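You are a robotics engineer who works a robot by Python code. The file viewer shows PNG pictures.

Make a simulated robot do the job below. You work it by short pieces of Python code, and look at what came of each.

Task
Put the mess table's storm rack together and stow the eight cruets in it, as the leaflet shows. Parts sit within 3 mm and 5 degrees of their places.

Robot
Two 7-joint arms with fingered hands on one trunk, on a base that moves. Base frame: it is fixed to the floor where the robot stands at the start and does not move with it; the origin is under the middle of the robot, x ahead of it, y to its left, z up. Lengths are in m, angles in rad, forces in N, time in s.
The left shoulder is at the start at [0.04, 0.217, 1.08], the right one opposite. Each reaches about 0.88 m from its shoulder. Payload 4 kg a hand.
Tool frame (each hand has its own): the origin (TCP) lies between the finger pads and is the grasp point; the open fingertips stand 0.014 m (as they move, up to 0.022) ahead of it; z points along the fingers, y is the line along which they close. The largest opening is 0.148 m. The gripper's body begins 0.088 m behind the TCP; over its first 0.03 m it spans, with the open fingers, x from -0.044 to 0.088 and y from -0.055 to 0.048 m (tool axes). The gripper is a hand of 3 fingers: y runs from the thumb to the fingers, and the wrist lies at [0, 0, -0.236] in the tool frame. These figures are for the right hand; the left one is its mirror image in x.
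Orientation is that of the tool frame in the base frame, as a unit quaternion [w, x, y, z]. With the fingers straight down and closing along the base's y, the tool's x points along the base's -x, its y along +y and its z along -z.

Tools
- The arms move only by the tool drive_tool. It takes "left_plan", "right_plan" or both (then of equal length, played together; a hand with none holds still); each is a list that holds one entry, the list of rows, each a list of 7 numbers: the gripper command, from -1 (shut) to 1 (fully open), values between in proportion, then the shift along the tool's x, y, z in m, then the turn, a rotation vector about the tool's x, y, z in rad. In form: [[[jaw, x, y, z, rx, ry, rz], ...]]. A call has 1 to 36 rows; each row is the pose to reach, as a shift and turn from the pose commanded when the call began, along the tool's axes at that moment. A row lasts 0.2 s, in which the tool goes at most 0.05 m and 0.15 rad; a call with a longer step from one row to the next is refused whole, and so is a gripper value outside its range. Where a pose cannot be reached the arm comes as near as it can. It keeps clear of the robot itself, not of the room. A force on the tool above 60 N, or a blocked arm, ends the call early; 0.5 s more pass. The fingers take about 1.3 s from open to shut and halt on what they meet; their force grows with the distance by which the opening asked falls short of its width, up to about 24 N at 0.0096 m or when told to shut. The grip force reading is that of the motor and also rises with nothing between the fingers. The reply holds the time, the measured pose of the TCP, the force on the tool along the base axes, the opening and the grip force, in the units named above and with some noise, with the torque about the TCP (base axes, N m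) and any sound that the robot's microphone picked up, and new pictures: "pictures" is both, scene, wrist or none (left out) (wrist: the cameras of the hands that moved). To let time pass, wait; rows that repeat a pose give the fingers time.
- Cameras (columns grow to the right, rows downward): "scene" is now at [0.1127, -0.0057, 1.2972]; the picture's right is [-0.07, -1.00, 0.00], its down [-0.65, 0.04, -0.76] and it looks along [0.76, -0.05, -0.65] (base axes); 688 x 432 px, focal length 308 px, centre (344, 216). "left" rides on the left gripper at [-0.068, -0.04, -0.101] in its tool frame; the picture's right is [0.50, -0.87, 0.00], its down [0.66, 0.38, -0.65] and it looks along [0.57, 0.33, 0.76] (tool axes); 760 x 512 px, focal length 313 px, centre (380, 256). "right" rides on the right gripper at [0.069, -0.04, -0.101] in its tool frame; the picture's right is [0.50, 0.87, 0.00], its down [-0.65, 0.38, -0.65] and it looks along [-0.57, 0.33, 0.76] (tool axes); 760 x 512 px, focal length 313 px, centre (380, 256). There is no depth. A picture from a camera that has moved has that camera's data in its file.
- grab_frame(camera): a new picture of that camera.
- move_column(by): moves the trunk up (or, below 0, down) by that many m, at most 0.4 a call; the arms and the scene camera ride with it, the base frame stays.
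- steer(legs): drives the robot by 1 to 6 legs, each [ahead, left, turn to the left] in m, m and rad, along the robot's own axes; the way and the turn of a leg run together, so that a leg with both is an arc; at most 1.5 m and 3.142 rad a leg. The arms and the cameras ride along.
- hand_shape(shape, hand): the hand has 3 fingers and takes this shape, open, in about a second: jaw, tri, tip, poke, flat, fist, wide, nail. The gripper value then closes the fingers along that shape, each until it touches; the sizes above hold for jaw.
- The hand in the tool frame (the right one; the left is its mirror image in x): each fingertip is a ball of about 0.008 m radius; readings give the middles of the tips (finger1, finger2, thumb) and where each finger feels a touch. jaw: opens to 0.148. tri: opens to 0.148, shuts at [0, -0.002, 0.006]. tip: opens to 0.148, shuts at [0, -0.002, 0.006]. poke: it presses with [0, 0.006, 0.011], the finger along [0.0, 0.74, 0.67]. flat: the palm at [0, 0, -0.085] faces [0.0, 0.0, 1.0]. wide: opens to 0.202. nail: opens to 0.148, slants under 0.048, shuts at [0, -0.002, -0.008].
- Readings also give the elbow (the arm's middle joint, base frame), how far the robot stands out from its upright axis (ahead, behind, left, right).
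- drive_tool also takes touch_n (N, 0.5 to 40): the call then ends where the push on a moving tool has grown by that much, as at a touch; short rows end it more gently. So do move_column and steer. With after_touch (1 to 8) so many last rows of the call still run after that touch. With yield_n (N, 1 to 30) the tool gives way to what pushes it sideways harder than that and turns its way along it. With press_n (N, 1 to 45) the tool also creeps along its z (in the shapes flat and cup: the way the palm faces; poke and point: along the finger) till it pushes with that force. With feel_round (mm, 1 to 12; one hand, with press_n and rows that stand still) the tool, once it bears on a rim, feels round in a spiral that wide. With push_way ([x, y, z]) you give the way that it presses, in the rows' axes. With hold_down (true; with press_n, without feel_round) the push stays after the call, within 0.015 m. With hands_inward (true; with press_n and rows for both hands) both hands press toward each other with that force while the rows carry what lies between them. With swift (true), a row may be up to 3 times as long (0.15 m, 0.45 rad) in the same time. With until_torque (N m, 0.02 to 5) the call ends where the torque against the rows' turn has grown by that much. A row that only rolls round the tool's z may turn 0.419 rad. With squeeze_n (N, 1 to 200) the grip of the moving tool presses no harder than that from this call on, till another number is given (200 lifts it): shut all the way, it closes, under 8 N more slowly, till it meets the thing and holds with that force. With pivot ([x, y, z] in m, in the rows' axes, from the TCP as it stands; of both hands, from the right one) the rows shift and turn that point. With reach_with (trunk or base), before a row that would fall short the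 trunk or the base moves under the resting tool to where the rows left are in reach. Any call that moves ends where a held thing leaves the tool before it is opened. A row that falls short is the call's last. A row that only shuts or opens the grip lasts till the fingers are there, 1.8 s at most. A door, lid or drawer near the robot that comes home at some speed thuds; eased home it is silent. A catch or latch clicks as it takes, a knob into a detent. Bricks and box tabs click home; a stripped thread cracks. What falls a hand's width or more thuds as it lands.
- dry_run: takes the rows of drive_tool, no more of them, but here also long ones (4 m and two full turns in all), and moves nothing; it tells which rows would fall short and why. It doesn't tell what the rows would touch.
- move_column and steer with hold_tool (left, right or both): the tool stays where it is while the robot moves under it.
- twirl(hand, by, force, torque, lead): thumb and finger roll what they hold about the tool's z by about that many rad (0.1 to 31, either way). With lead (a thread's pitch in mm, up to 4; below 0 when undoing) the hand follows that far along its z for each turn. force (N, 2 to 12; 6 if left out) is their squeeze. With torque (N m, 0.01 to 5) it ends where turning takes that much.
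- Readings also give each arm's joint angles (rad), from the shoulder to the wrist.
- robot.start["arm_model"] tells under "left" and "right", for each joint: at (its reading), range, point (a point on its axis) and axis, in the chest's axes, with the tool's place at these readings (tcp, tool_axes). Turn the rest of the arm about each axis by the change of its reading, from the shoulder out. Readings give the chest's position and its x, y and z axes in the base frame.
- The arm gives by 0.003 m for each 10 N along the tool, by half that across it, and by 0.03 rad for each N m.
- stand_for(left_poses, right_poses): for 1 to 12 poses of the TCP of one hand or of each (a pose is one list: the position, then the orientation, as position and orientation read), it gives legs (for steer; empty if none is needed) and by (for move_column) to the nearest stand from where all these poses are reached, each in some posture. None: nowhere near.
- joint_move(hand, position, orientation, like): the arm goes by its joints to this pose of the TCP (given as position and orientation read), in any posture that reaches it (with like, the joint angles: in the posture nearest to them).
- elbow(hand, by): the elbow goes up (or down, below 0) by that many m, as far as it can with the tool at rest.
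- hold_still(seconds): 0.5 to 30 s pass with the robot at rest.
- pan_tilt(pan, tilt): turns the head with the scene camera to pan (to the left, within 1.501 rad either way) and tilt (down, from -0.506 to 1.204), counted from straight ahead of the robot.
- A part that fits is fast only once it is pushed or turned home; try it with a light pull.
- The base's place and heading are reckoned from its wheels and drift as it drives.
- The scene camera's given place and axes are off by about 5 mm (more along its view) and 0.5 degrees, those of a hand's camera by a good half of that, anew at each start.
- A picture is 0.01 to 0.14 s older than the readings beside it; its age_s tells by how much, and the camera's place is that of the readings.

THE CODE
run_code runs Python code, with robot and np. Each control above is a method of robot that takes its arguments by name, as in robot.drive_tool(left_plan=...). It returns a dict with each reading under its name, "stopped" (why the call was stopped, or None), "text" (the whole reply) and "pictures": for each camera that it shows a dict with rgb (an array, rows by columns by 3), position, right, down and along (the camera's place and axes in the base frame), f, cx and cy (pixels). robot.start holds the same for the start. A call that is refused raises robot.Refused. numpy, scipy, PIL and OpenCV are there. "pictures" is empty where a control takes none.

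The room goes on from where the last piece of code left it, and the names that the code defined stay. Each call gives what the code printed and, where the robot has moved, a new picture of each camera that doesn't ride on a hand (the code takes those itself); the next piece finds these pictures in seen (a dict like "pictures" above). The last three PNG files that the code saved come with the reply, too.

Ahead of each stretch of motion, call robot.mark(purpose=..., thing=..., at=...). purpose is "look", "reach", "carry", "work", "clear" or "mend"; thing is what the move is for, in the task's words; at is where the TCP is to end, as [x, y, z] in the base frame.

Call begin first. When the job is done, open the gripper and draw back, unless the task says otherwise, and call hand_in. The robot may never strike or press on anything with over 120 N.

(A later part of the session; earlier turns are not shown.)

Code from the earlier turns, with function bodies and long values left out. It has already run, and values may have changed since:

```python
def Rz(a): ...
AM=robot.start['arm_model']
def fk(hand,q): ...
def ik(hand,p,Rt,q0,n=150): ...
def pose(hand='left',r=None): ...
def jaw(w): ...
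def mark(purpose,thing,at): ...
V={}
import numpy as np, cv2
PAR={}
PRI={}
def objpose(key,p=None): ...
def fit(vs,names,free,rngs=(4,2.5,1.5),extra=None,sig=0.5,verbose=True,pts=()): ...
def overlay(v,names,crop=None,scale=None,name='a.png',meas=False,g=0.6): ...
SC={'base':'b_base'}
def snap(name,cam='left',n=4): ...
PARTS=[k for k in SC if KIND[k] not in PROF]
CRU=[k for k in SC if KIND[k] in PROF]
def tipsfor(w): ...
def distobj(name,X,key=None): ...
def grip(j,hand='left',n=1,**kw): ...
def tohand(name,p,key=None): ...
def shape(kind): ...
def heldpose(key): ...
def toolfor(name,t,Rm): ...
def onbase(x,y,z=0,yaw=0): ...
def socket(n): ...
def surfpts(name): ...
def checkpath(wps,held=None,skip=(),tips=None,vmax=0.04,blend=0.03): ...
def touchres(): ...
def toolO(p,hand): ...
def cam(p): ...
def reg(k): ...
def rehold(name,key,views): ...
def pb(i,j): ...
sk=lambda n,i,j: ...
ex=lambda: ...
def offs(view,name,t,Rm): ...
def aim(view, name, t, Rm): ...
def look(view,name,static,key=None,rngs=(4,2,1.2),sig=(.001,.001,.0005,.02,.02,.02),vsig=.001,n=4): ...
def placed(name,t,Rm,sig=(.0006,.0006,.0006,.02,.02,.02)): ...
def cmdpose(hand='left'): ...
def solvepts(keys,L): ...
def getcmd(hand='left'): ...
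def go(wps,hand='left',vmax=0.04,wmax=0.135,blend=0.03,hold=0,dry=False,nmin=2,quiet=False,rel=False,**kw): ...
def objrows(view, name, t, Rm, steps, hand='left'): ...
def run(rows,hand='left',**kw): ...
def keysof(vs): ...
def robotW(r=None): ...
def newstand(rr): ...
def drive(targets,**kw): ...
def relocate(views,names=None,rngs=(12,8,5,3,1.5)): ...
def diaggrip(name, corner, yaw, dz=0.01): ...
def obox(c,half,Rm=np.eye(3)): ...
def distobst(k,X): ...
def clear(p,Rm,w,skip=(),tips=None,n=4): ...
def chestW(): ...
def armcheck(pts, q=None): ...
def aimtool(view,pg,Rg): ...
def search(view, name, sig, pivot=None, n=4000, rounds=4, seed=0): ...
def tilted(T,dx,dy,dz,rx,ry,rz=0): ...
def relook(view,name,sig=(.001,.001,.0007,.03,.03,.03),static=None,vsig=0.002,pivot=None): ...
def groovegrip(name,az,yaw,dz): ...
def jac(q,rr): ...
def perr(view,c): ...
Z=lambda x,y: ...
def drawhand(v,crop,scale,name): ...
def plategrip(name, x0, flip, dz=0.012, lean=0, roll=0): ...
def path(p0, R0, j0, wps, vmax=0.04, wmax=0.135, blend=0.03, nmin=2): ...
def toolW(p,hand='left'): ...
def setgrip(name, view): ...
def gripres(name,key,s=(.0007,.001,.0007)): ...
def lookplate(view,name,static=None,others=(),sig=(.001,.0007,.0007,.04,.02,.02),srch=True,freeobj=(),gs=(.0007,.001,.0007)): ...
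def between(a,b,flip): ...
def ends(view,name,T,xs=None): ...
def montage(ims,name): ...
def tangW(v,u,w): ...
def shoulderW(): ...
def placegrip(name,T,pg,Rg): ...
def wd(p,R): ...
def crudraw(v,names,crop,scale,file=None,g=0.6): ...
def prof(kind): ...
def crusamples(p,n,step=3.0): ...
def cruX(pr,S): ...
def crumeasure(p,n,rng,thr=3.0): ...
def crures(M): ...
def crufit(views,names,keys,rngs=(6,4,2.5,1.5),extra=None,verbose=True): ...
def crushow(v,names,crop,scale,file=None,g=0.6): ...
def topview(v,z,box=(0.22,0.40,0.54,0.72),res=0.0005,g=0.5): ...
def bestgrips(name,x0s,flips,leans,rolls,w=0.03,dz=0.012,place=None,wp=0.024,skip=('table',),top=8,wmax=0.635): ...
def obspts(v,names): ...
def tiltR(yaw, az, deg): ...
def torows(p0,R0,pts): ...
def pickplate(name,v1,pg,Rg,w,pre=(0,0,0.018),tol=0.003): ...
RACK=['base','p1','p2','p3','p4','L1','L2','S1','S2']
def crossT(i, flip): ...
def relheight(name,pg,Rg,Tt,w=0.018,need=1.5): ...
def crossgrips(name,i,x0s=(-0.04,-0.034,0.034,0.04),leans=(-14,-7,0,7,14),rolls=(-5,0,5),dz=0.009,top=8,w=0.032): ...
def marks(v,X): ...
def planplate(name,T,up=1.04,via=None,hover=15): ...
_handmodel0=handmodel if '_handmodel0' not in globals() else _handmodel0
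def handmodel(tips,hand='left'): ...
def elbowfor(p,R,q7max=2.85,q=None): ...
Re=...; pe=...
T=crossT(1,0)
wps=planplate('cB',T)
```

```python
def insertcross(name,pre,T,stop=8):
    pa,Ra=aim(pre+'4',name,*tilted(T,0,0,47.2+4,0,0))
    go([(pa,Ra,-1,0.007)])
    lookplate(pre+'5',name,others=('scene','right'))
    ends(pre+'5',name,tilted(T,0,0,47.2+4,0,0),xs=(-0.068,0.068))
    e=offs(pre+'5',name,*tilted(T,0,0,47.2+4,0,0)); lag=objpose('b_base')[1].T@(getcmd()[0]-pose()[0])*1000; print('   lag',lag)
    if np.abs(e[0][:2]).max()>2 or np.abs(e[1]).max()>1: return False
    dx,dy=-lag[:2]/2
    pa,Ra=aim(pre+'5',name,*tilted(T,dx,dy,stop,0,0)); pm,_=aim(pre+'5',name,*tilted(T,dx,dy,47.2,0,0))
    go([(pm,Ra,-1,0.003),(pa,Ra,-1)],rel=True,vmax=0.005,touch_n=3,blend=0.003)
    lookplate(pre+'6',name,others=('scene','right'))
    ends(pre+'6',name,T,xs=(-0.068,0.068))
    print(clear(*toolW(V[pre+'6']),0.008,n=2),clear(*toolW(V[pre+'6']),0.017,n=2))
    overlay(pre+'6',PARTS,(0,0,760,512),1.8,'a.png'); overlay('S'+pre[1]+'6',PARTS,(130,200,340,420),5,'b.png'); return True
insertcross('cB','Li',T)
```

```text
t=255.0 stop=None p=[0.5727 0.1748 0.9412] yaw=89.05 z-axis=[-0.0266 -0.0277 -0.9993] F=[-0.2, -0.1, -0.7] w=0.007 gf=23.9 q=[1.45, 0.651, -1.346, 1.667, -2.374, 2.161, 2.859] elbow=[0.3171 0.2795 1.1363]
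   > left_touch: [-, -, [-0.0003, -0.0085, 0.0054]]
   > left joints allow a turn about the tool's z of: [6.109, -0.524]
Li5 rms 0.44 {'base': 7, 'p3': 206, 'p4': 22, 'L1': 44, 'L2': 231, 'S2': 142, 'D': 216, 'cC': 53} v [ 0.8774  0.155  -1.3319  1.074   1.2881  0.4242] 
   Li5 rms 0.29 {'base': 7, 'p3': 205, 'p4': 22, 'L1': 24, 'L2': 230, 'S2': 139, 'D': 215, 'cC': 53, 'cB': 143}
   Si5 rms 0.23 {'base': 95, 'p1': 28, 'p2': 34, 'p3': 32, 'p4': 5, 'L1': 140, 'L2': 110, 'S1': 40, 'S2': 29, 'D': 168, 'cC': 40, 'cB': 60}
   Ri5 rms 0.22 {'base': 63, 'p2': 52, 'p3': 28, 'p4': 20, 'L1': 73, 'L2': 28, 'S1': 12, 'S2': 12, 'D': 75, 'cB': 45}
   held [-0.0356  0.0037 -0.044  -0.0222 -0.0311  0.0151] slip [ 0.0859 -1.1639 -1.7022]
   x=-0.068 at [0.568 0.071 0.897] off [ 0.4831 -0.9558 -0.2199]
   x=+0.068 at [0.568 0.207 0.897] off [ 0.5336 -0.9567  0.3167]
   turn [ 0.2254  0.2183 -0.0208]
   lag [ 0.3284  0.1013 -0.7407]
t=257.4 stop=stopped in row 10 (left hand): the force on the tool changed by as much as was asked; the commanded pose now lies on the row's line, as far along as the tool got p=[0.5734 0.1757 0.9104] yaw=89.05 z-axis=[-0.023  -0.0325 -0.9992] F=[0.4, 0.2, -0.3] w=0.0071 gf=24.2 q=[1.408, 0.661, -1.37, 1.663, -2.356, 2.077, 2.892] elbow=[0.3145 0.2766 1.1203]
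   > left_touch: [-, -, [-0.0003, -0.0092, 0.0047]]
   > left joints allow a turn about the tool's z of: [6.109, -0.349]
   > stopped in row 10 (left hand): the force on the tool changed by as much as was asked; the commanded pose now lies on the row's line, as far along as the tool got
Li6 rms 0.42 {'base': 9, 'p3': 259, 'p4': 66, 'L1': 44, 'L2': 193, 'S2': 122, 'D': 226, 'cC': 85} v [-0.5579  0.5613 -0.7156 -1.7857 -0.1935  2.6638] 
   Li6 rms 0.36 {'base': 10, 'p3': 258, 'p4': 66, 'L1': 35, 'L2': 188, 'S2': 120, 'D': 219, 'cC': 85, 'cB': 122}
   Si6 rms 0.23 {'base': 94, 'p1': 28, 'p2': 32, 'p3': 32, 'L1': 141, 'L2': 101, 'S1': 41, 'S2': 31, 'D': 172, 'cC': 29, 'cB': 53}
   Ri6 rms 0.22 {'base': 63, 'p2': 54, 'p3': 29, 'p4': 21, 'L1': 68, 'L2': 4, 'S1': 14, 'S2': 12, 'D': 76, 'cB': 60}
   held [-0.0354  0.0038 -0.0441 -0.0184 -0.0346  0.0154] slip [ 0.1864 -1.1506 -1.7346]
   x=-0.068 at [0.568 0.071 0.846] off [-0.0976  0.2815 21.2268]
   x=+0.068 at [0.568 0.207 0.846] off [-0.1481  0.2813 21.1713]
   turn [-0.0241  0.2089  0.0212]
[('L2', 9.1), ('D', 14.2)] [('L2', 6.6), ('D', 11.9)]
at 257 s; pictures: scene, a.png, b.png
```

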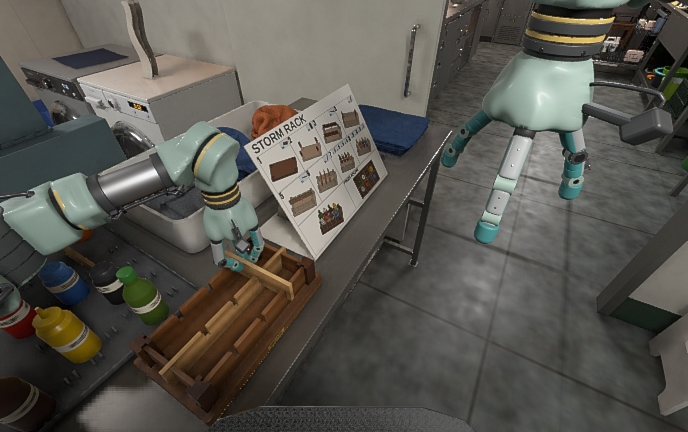

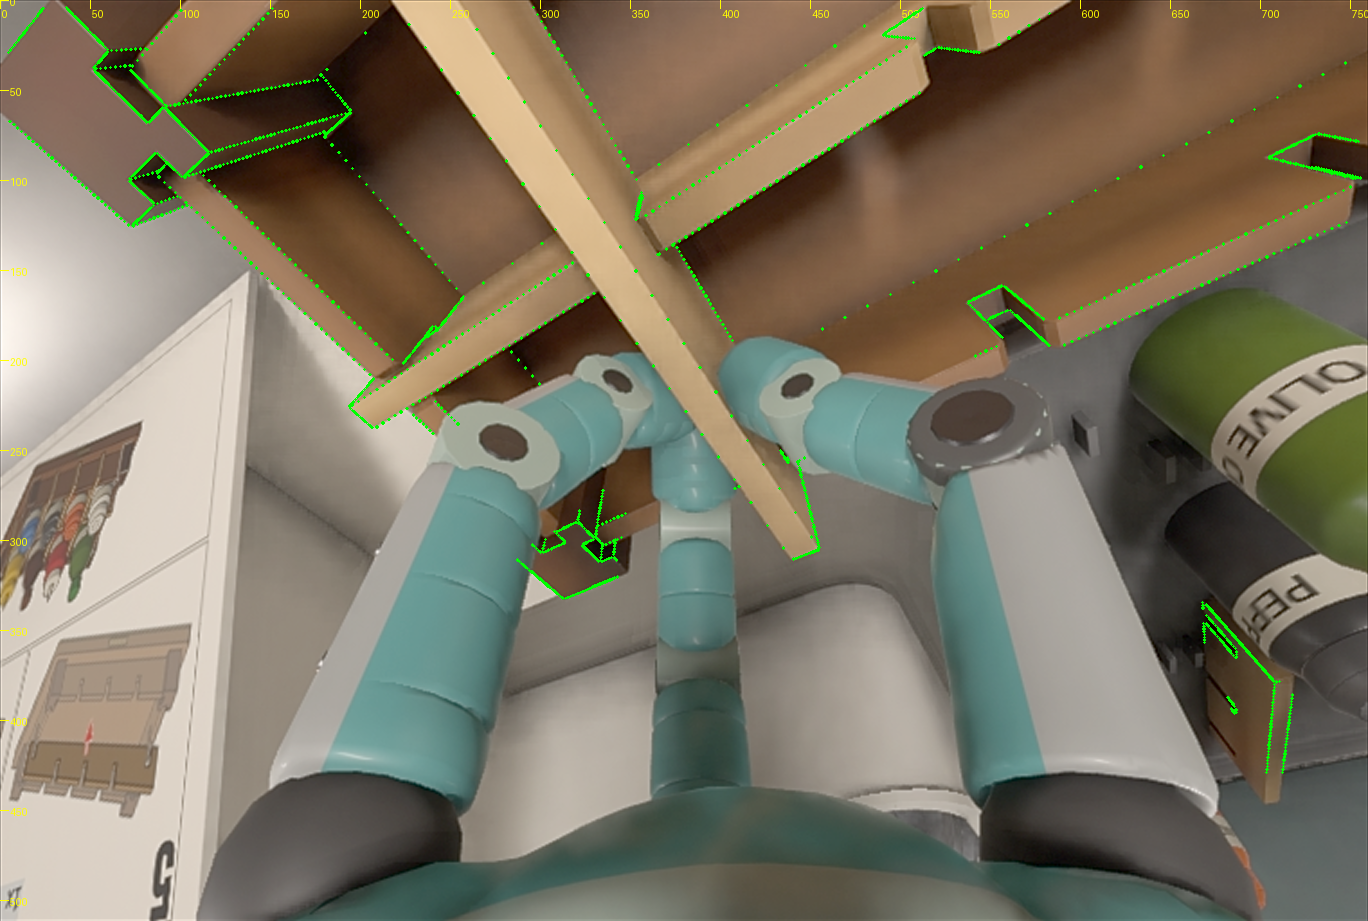

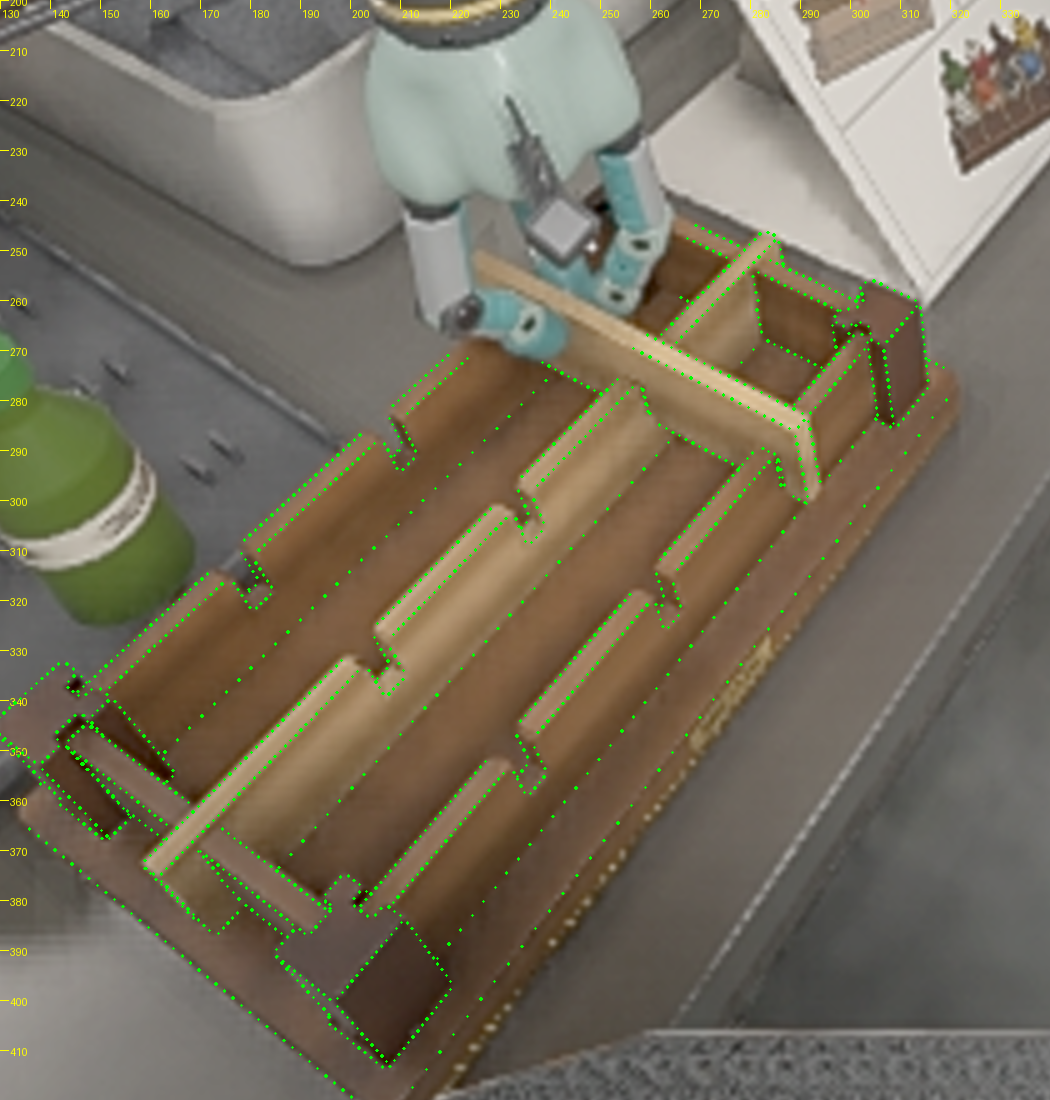

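```python
pa,Ra=aim('Li6','cB',*tilted(T,0,0,8,0,0))
go([(pa,Ra,-1)],rel=True,vmax=0.004,touch_n=5)
lookplate('Li7','cB',others=('scene','right'),srch=False)
ends('Li7','cB',T,xs=(-0.068,0.068))
print(clear(*toolW(V['Li7']),0.008,n=2),clear(*toolW(V['Li7']),0.017,n=2))
overlay('Li7',PARTS,(200,60,600,400),3,'a.png'); overlay('Si7',PARTS,(200,220,320,320),8,'b.png')
```

```text
t=258.9 stop=None p=[0.5727 0.1769 0.8983] yaw=89.04 z-axis=[-0.0146 -0.0337 -0.9993] F=[0.4, -1.1, -0.7] w=0.0071 gf=23.8 q=[1.381, 0.663, -1.368, 1.667, -2.368, 2.051, 2.904] elbow=[0.3092 0.28   1.1125]
   > left_touch: [-, -, [0.0002, -0.0092, 0.0046]]
   > left joints allow a turn about the tool's z of: [6.109, -0.349]
Li7 rms 0.44 {'base': 11, 'p3': 257, 'p4': 86, 'L1': 40, 'L2': 169, 'S2': 119, 'D': 236, 'cC': 93} v [ 0.1619 -0.1288 -1.0201  1.0715  2.7171  2.4175] 
   Li7 rms 0.31 {'base': 11, 'p3': 255, 'p4': 84, 'L1': 36, 'L2': 147, 'S2': 118, 'D': 230, 'cC': 94, 'cB': 112}
   Si7 rms 0.25 {'base': 94, 'p1': 28, 'p2': 31, 'p3': 32, 'L1': 143, 'L2': 98, 'S1': 41, 'S2': 28, 'D': 174, 'cC': 26, 'cB': 47}
   Ri7 rms 0.22 {'base': 63, 'p2': 54, 'p3': 29, 'p4': 20, 'L1': 68, 'L2': 4, 'S1': 14, 'S2': 12, 'D': 75, 'cB': 62}
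   held [-0.0362  0.004  -0.0432 -0.017  -0.0171  0.0144] slip [ 0.1003 -1.2219 -1.9234]
   x=-0.068 at [0.568 0.071 0.846] off [-0.0352  0.2015 10.4699]
   x=+0.068 at [0.568 0.207 0.846] off [-0.079   0.1866  8.4681]
   turn [-0.8435  0.0404  0.0181]
[('L2', -0.7), ('D', 5.6)] [('L2', -2.8), ('D', 3.6)]
at 259 s; pictures: scene, a.png, b.png
```

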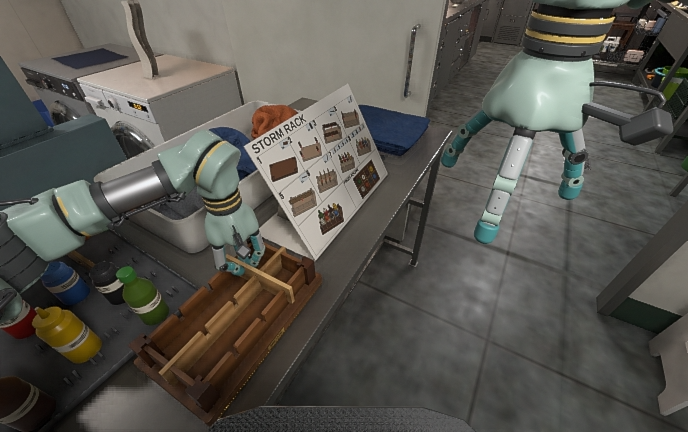

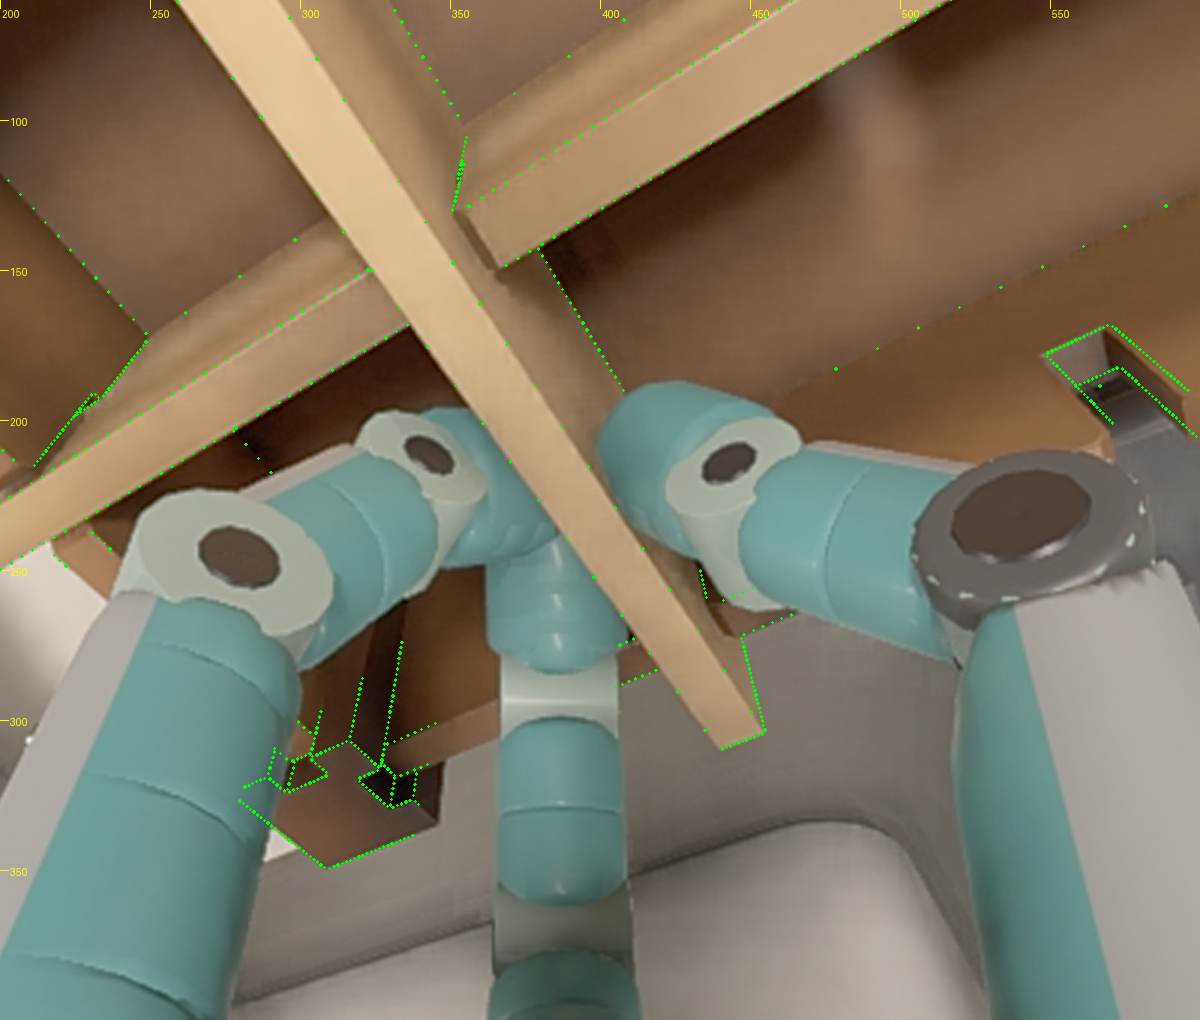

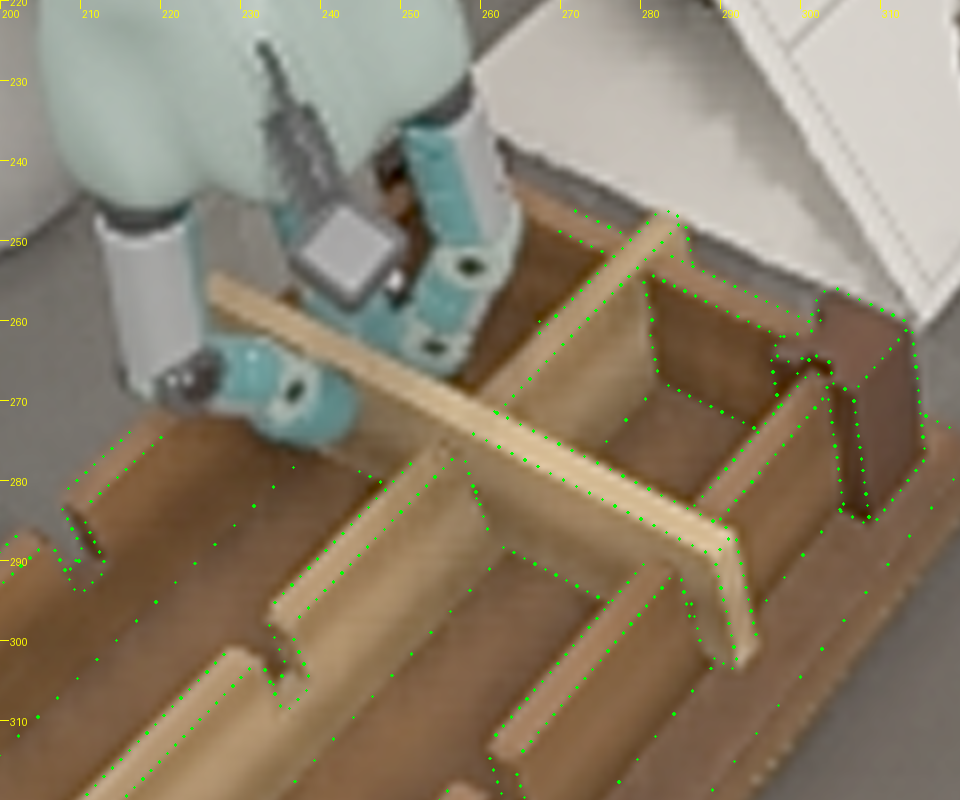

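```python
mark('clear','first cross divider',pose()[0]+[0,0,0.06])
grip(jaw(0.016))
def seat(name,view,T,guess=0):
    placed(name,T[0]+[0,0,guess],T[1],sig=(.001,.001,.004,.02,.03,.02)); vs=[view,'S'+view[1:],'R'+view[1:]]
    for v,c in zip(vs,('left','scene','right')):
        if v not in V: snap(v,c)
        V[v]['sc'][name]=SC[name]
        if c!='left': V[v]['pair']=view
        PRI['v_'+v]=(np.zeros(6),np.array([.002]*3+[.002]*3))
    st=[k for k in PARTS if k!=name]
    fit(vs,st,['v_'+v for v in vs],rngs=(4,2,1.2),verbose=False)
    fit(vs,st+[name],[SC[name]]+['v_'+v for v in vs],rngs=(4,2,1.2),verbose=False)
    ends(view,name,T,xs=(-0.068,0.068))
seat('cB','Li8',T)
overlay('Li8',PARTS,(200,60,600,400),3,'a.png'); overlay('Si8',PARTS,(200,220,320,320),8,'b.png')
```

```text
t=260.3 stop=None p=[0.5728 0.177  0.8985] yaw=89.04 z-axis=[-0.0158 -0.0321 -0.9994] F=[-0.2, -0.4, 0.4] w=0.013 gf=0.1 q=[1.382, 0.663, -1.368, 1.667, -2.368, 2.051, 2.902] elbow=[0.3092 0.28   1.1125]
   > left_mean force: [0.08, -0.17, -0.16]
   > left_touch: [[-0.0084, -0.0003, 0.0059], [0.0091, -0.0005, 0.0061], [-0.0001, -0.0081, 0.006]]
   > right_mean force: [0.06, -0.27, 0.08]
   > left joints allow a turn about the tool's z of: [6.109, -0.349]
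   tips [[-0.008, 0.0073, 0.0042], [0.0089, 0.0062, 0.0062], [-0.0005, -0.0154, 0.0045]] torque [0.01, 0.01, 0.0]
   x=-0.068 at [0.568 0.071 0.846] off [ 0.0097 -0.2899  0.8937]
   x=+0.068 at [0.568 0.207 0.846] off [ 0.1123 -0.2918  0.1149]
   turn [-0.3295  0.4724 -0.0446]
at 260 s; pictures: scene, a.png, b.png
```

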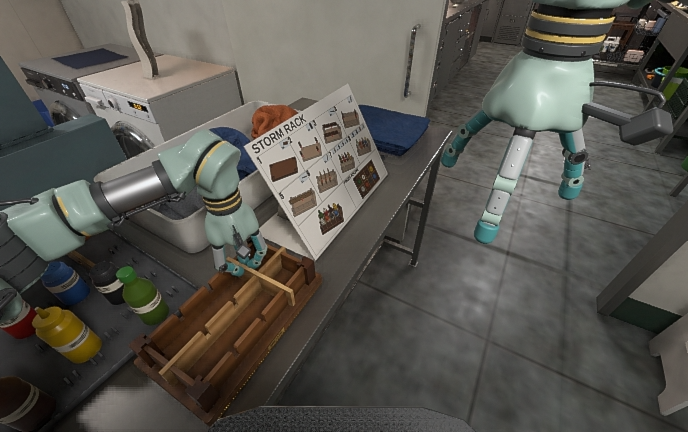

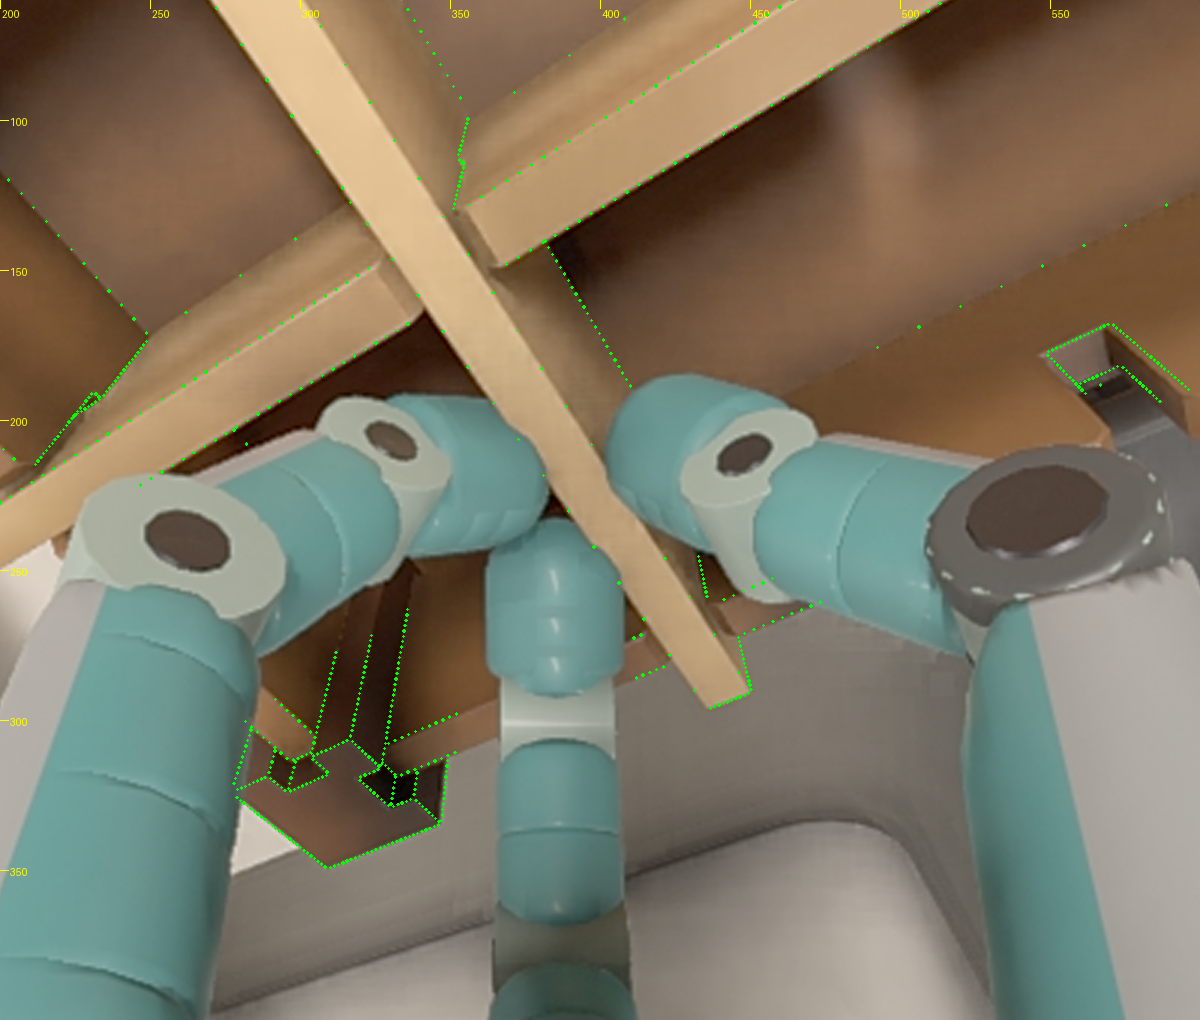

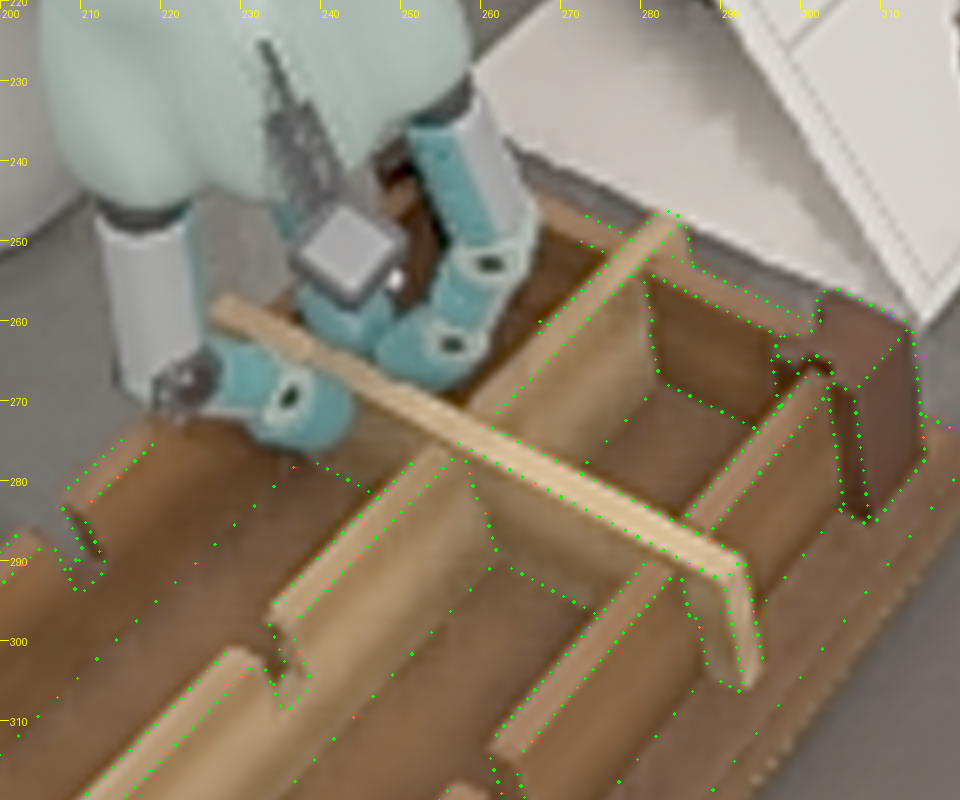

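```python
RACK.append('cB')
for n,x0,flip,lean,rl in(('cA',-0.034,0,0,0),('cA',0.038,0,14,-2),('cC',0.038,0,14,-3),('cC',0.038,1,-14,3),('cA',-0.034,1,0,0)):
    pg,Rg=plategrip(n,x0,flip,dz=0.009,lean=lean,roll=rl)
    print(n,x0,flip,lean,round(wd(pg,Rg),3),clear(pg,Rg,0.032,skip=(n,'table'),n=2))
    for i in(-1,0):
        pp,Rp=placegrip(n,crossT(i,0),pg,Rg); print('    slot',i,relheight(n,pg,Rg,crossT(i,0),w=0.016,need=-1),elbowfor(pp+[0,0,0.01],Rp,2.9,q=[1.46,0.97,-1.35,2.12,-2.28,2.17,2.5 if flip==0 else 0]))
```

```text
cA -0.034 0 0 0.618 [('white', 37.2), ('box', 119.2)]
    slot -1 (6, 90, 0.325) (array([ 0.99,  0.77, -0.93,  2.31, -2.85,  2.64,  2.9 ]), np.float64(0.0002), array([0.246, 0.28 , 1.027]), (0.071, 'brown'))
    slot 0 (6, 90, 0.386) (array([ 1.1 ,  0.65, -1.04,  2.08, -2.81,  2.54,  2.9 ]), np.float64(0.0002), array([0.296, 0.266, 1.04 ]), (0.105, 'yellow'))
cA 0.038 0 14 0.632 [('box', 60.3), ('white', 93.2)]
    slot -1 (10, 90, 0.325) (array([ 1.17,  0.89, -1.2 ,  2.31, -2.86,  2.5 ,  2.9 ]), np.float64(0.0235), array([0.223, 0.303, 1.077]), (0.117, 'brown'))
    slot 0 (10, 90, 0.384) (array([ 1.25,  0.75, -1.26,  2.08, -2.86,  2.43,  2.9 ]), np.float64(0.0115), array([0.277, 0.288, 1.083]), (0.131, 'yellow'))
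cC 0.038 0 14 0.636 [('orange', 12.7), ('blue', 25.4)]
    slot -1 (10, 90, 0.321) (array([ 1.15,  0.9 , -1.18,  2.32, -2.86,  2.49,  2.9 ]), np.float64(0.0267), array([0.219, 0.303, 1.075]), (0.115, 'brown'))
    slot 0 (10, 90, 0.381) (array([ 1.23,  0.75, -1.25,  2.1 , -2.86,  2.42,  2.9 ]), np.float64(0.0153), array([0.274, 0.289, 1.08 ]), (0.129, 'brown'))
cC 0.038 1 -14 0.633 [('blue', 14.7), ('clip0', 34.1)]
    slot -1 (12, -90, 0.315) (array([ 1.42,  0.95, -1.53,  2.35, -2.63,  2.14,  0.12]), np.float64(0.0), array([0.214, 0.313, 1.131]), (0.17, 'brown'))
    slot 0 (12, -90, 0.374) (array([ 1.44,  0.8 , -1.53,  2.13, -2.61,  2.12,  0.07]), np.float64(0.0002), array([0.27 , 0.299, 1.131]), (0.174, 'yellow'))
cA -0.034 1 0 0.618 [('box', 70.8), ('white', 75.9)]
    slot -1 (6, -90, 0.318) (array([ 1.31,  0.88, -1.36,  2.34, -2.39,  2.08,  0.21]), np.float64(0.0), array([0.235, 0.306, 1.107]), (0.146, 'brown'))
    slot 0 (6, -90, 0.379) (array([ 1.35,  0.74, -1.39,  2.11, -2.39,  2.07,  0.13]), np.float64(0.0), array([0.287, 0.289, 1.108]), (0.152, 'yellow'))
at 260 s; pictures: none, as the robot has not moved
```

```python
pg,Rg=plategrip('cC',0.04,1,dz=0.009,lean=-15,roll=3); print(wd(pg,Rg),clear(pg,Rg,0.034,skip=('cC',)),relheight('cC',pg,Rg,crossT(0,0),w=0.016,need=-1))
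p0,R0=pose()
wps=[(p0+[0,-0.001,0.008],R0,jaw(0.02),0.006),(p0+[0,0,0.035],R0,jaw(0.03),0.02),(p0+[-0.01,0.01,0.08],R0,jaw(0.034)),(np.array([0.48,0.35,1.03]),tiltR(0,-100,8),jaw(0.034)),(pg+[0,-0.06,0.14],Rg,jaw(0.034)),(pg+[0,-0.018,0.075],Rg,None),(pg+[0,-0.005,0.04],Rg,jaw(0.034),0.015)]
checkpath(wps+[(pg,Rg,None)])
pts=go(wps,dry=True,wmax=0.138); armcheck(pts); print(max(wd(a,b) for a,b,j in pts))
```

```text
0.6312070418004697 [('blue', 15.6), ('table', 22.8), ('clip0', 33.8), ('clip1', 37.8)] (12, -90, 0.373)
  clear ('hand', 'cB') (-1.0, array([0.573, 0.177, 0.9  ]))
  clear ('hand', 'L2') (-0.6, array([0.573, 0.177, 0.9  ]))
  clear ('hand', 'cC') (3.4, array([0.418, 0.589, 0.873]))
  clear ('hand', 'D') (5.7, array([0.573, 0.177, 0.9  ]))
  clear ('hand', 'blue') (15.4, array([0.418, 0.589, 0.873]))
  clear ('hand', 'table') (22.8, array([0.418, 0.589, 0.868]))
33 rows: every row is in reach
  arm: least clearance (np.float64(0.078), 'leaflet') ik error 0.0001 last q [ 1.64  0.93 -1.92  0.72 -1.89  1.42 -1.11] elbow [0.2246 0.3131 1.1721]
0.62385067070424
at 260 s; pictures: scene
```

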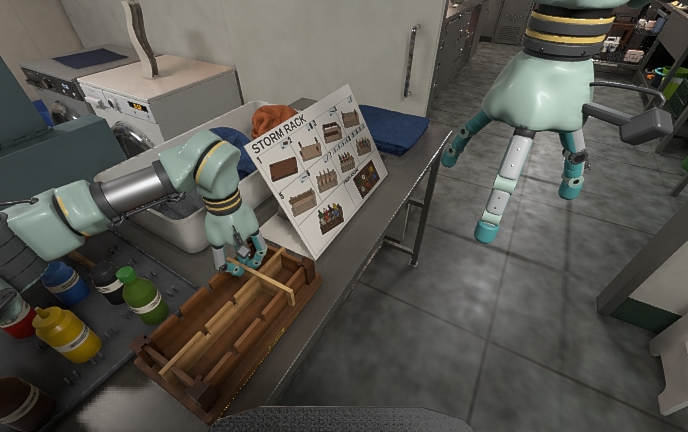

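```python
mark('reach','second cross divider',pg)
go(wps,wmax=0.138)
look('Lj1',None,[k for k in PARTS if k!='cC']+['cC'],rngs=(7,4,2),vsig=0.002)
overlay('Lj1',PARTS,(0,0,760,512),1.8,'a.png')
seatviews=[]
snap('Sj1','scene'); snap('Rj1','right')
for v in('Sj1','Rj1'): V[v]['pair']='Lj1'; PRI['v_'+v]=(np.zeros(6),np.array([.002]*3+[.002]*3))
fit(['Sj1','Rj1'],RACK,['v_Sj1','v_Rj1'],rngs=(3,2,1.2),verbose=False)
fit(['Sj1','Rj1'],RACK,['v_Sj1','v_Rj1','f_cB','f_D','f_L1','f_L2'],rngs=(2,1.2),verbose=False)
for k in('f_cB','f_D','f_L1','f_L2'): print(k,PAR[k])
overlay('Sj1',PARTS,(100,210,340,432),5,'b.png')
```

```text
t=268.3 stop=None p=[0.4172 0.5854 0.9087] yaw=-89.47 z-axis=[ 0.0496  0.2566 -0.9652] F=[0.5, 0.2, 1.3] w=0.0346 gf=0.0 q=[1.646, 0.944, -1.897, 0.75, -1.925, 1.433, -1.1] elbow=[0.2161 0.3171 1.174 ]
   > left joints allow a turn about the tool's z of: [1.92, -4.189]
Lj1 rms 0.18 {'cA': 91, 'cC': 185} v [-0.1928 -0.0334 -1.3789 -0.5943  0.7636  0.1317] 
f_cB [ 0.5678  0.1393  0.8462  0.0003 -0.0051  1.5666]
f_D [ 0.5     0.1395  0.8458  0.004   0.0006 -0.0016]
f_L1 [ 0.4995  0.0716  0.8459  0.0008 -0.0026  3.1387]
f_L2 [ 0.5001  0.2071  0.8457 -0.0011 -0.005  -0.0029]
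at 268 s; pictures: scene, a.png, b.png
```

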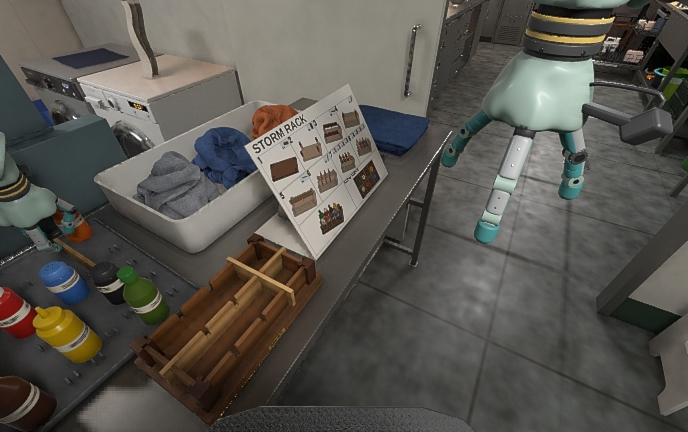

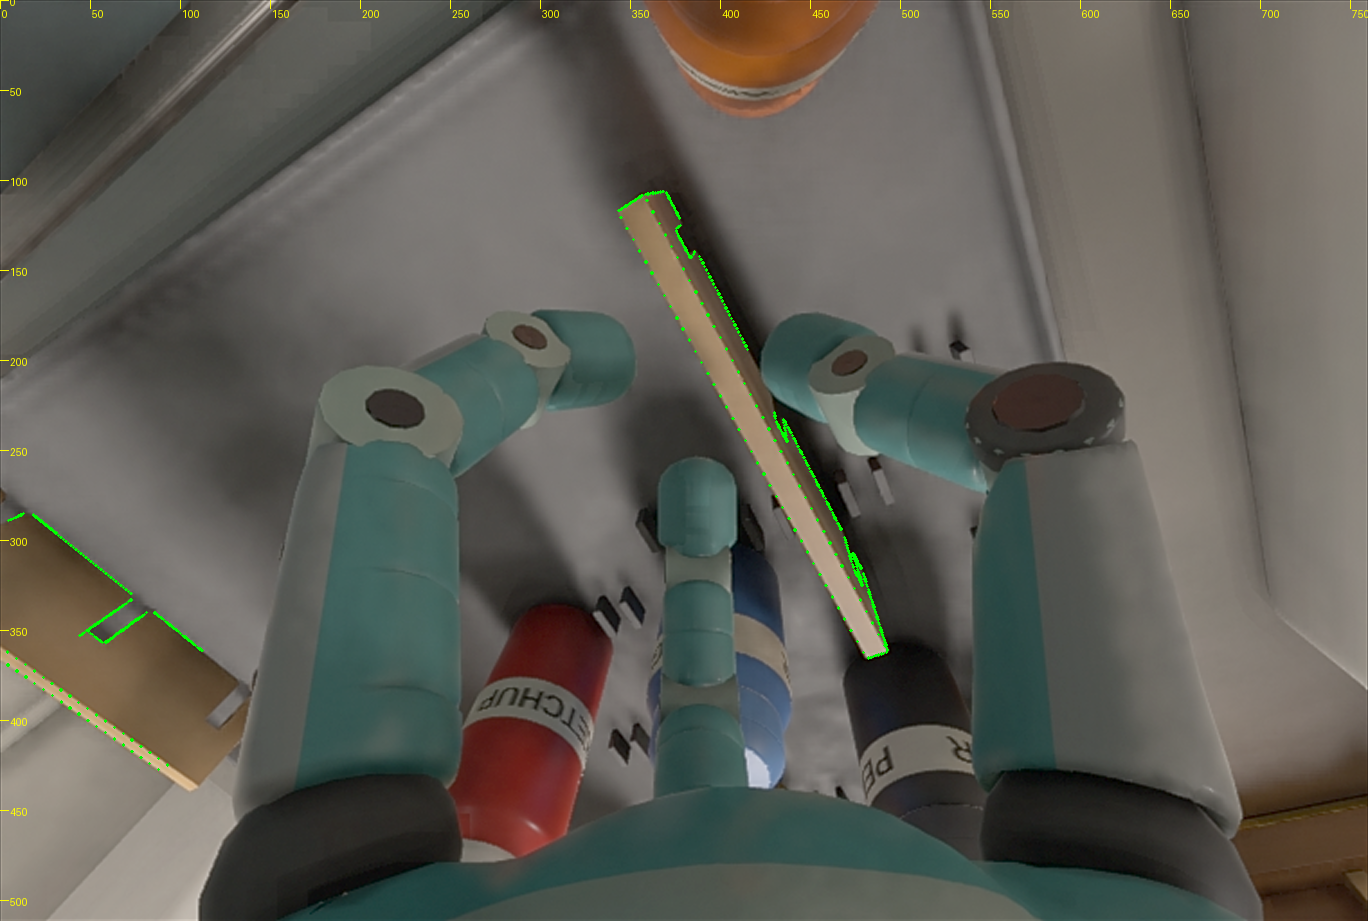

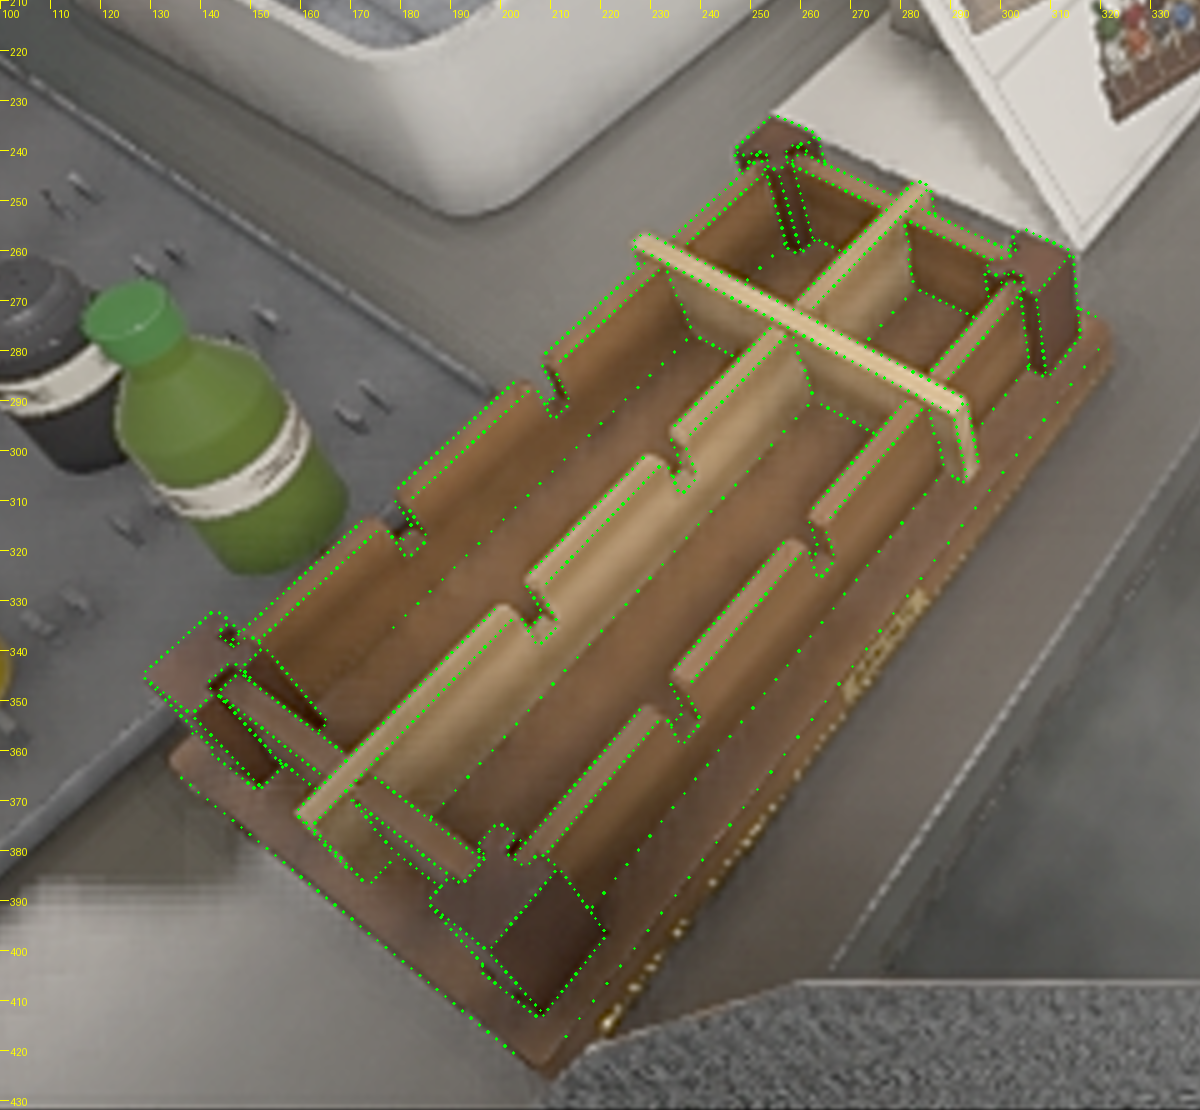

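```python
if pickplate('cC','Lj1',pg,Rg,0.034,pre=(0,-0.002,0.018)):
    T=crossT(0,0); wps=planplate('cC',T,up=1.02)
```

```text
t=270.1 stop=None p=[0.416  0.5887 0.8687] yaw=-89.47 z-axis=[ 0.0496  0.2566 -0.9652] F=[0.3, 0.5, -0.1] w=0.0346 gf=0.1 q=[1.543, 0.915, -1.861, 0.668, -1.876, 1.351, -1.112] elbow=[0.229  0.3101 1.1489]
   > left joints allow a turn about the tool's z of: [1.92, -4.189]
Lj2 rms 0.21 {'cA': 62, 'cC': 219} v [-0.0722  1.1616 -0.498  -0.5715  0.182  -0.1092] 
error [-0.0017  0.0007  0.0002]
(array([0.0404, 0.    , 0.0394]), array([ 0.   , -0.004,  0.005]))
t=271.8 stop=None p=[0.4158 0.5888 0.8683] yaw=-89.29 z-axis=[ 0.0507  0.2578 -0.9649] F=[0.6, 0.3, 0.0] w=0.0102 gf=3.5 q=[1.541, 0.915, -1.861, 0.67, -1.876, 1.351, -1.11] elbow=[0.229  0.3101 1.1489]
   > left_mean force: [0.0, -0.28, 0.1]
   > left_touch: [[-0.0055, -0.0003, 0.0061], [0.0056, 0.0, 0.0053], [0.0002, -0.0095, 0.0047]]
   > right_mean force: [0.01, -0.08, -0.1]
   > left joints allow a turn about the tool's z of: [1.92, -4.189]
   tips [[-0.0067, 0.006, 0.0046], [0.0065, 0.0051, 0.0045], [-0.0002, -0.0146, 0.0059]] torque [-0.03, 0.01, -0.02]
t=272.5 stop=None p=[0.416  0.5886 0.8684] yaw=-89.29 z-axis=[ 0.0507  0.2578 -0.9649] F=[0.2, 0.9, 0.0] w=0.0103 gf=24.1 q=[1.541, 0.915, -1.861, 0.67, -1.876, 1.351, -1.11] elbow=[0.229  0.3101 1.1489]
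   > left_mean force: [0.41, -0.07, -0.09]
   > left_touch: [-, -, [0.0003, -0.008, 0.0054]]
   > right_mean force: [-0.34, 0.25, 0.17]
   > left joints allow a turn about the tool's z of: [1.92, -4.189]
   tips [[-0.0056, 0.005, 0.0037], [0.0049, 0.0054, 0.0045], [0.0003, -0.0127, 0.0054]] torque [0.0, 0.0, 0.04]
Lj3 rms 0.21 {'cA': 68} v [ 0.5489  1.1652 -0.0539 -0.1357  0.0035 -0.1353] 
Lj3 rms 0.21 {'cA': 68} v [ 0.5488  1.1651 -0.054  -0.1356  0.0035 -0.1353] 
   Lj3 rms 0.24 {'cA': 66, 'cC': 212}
   held [ 0.0492  0.0037 -0.0324 -0.0258 -0.2595 -3.1354] slip [-0.0311 -0.2922 -0.3813]
(array([0.4223, 0.5506, 0.8247]), array([[-0.0062, -0.9997, -0.0255],
       [ 1.    , -0.0062, -0.0009],
       [ 0.0007, -0.0255,  0.9997]]))
[0.4957 0.1787 0.9518] -90.4147355889446 [ 0.0283  0.2563 -0.9662]
  clear ('cC', 'D') (14.9, array([0.496, 0.179, 0.952]))
  clear ('cC', 'L1') (15.1, array([0.496, 0.179, 0.952]))
  clear ('cC', 'L2') (15.3, array([0.496, 0.179, 0.952]))
  clear ('cC', 'green') (16.3, array([0.438, 0.423, 1.02 ]))
  clear ('hand', 'blue') (21.0, array([0.416, 0.589, 0.87 ]))
  clear ('cC', 'blue') (23.8, array([0.416, 0.589, 0.87 ]))
21 rows: every row is in reach
  arm: least clearance (np.float64(0.099), 'red') ik error 0.0002 last q [ 1.83  0.76 -1.87  2.1  -2.26  1.87  0.21] elbow [0.2762 0.292  1.23  ]
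at 273 s; pictures: scene, a.png
```

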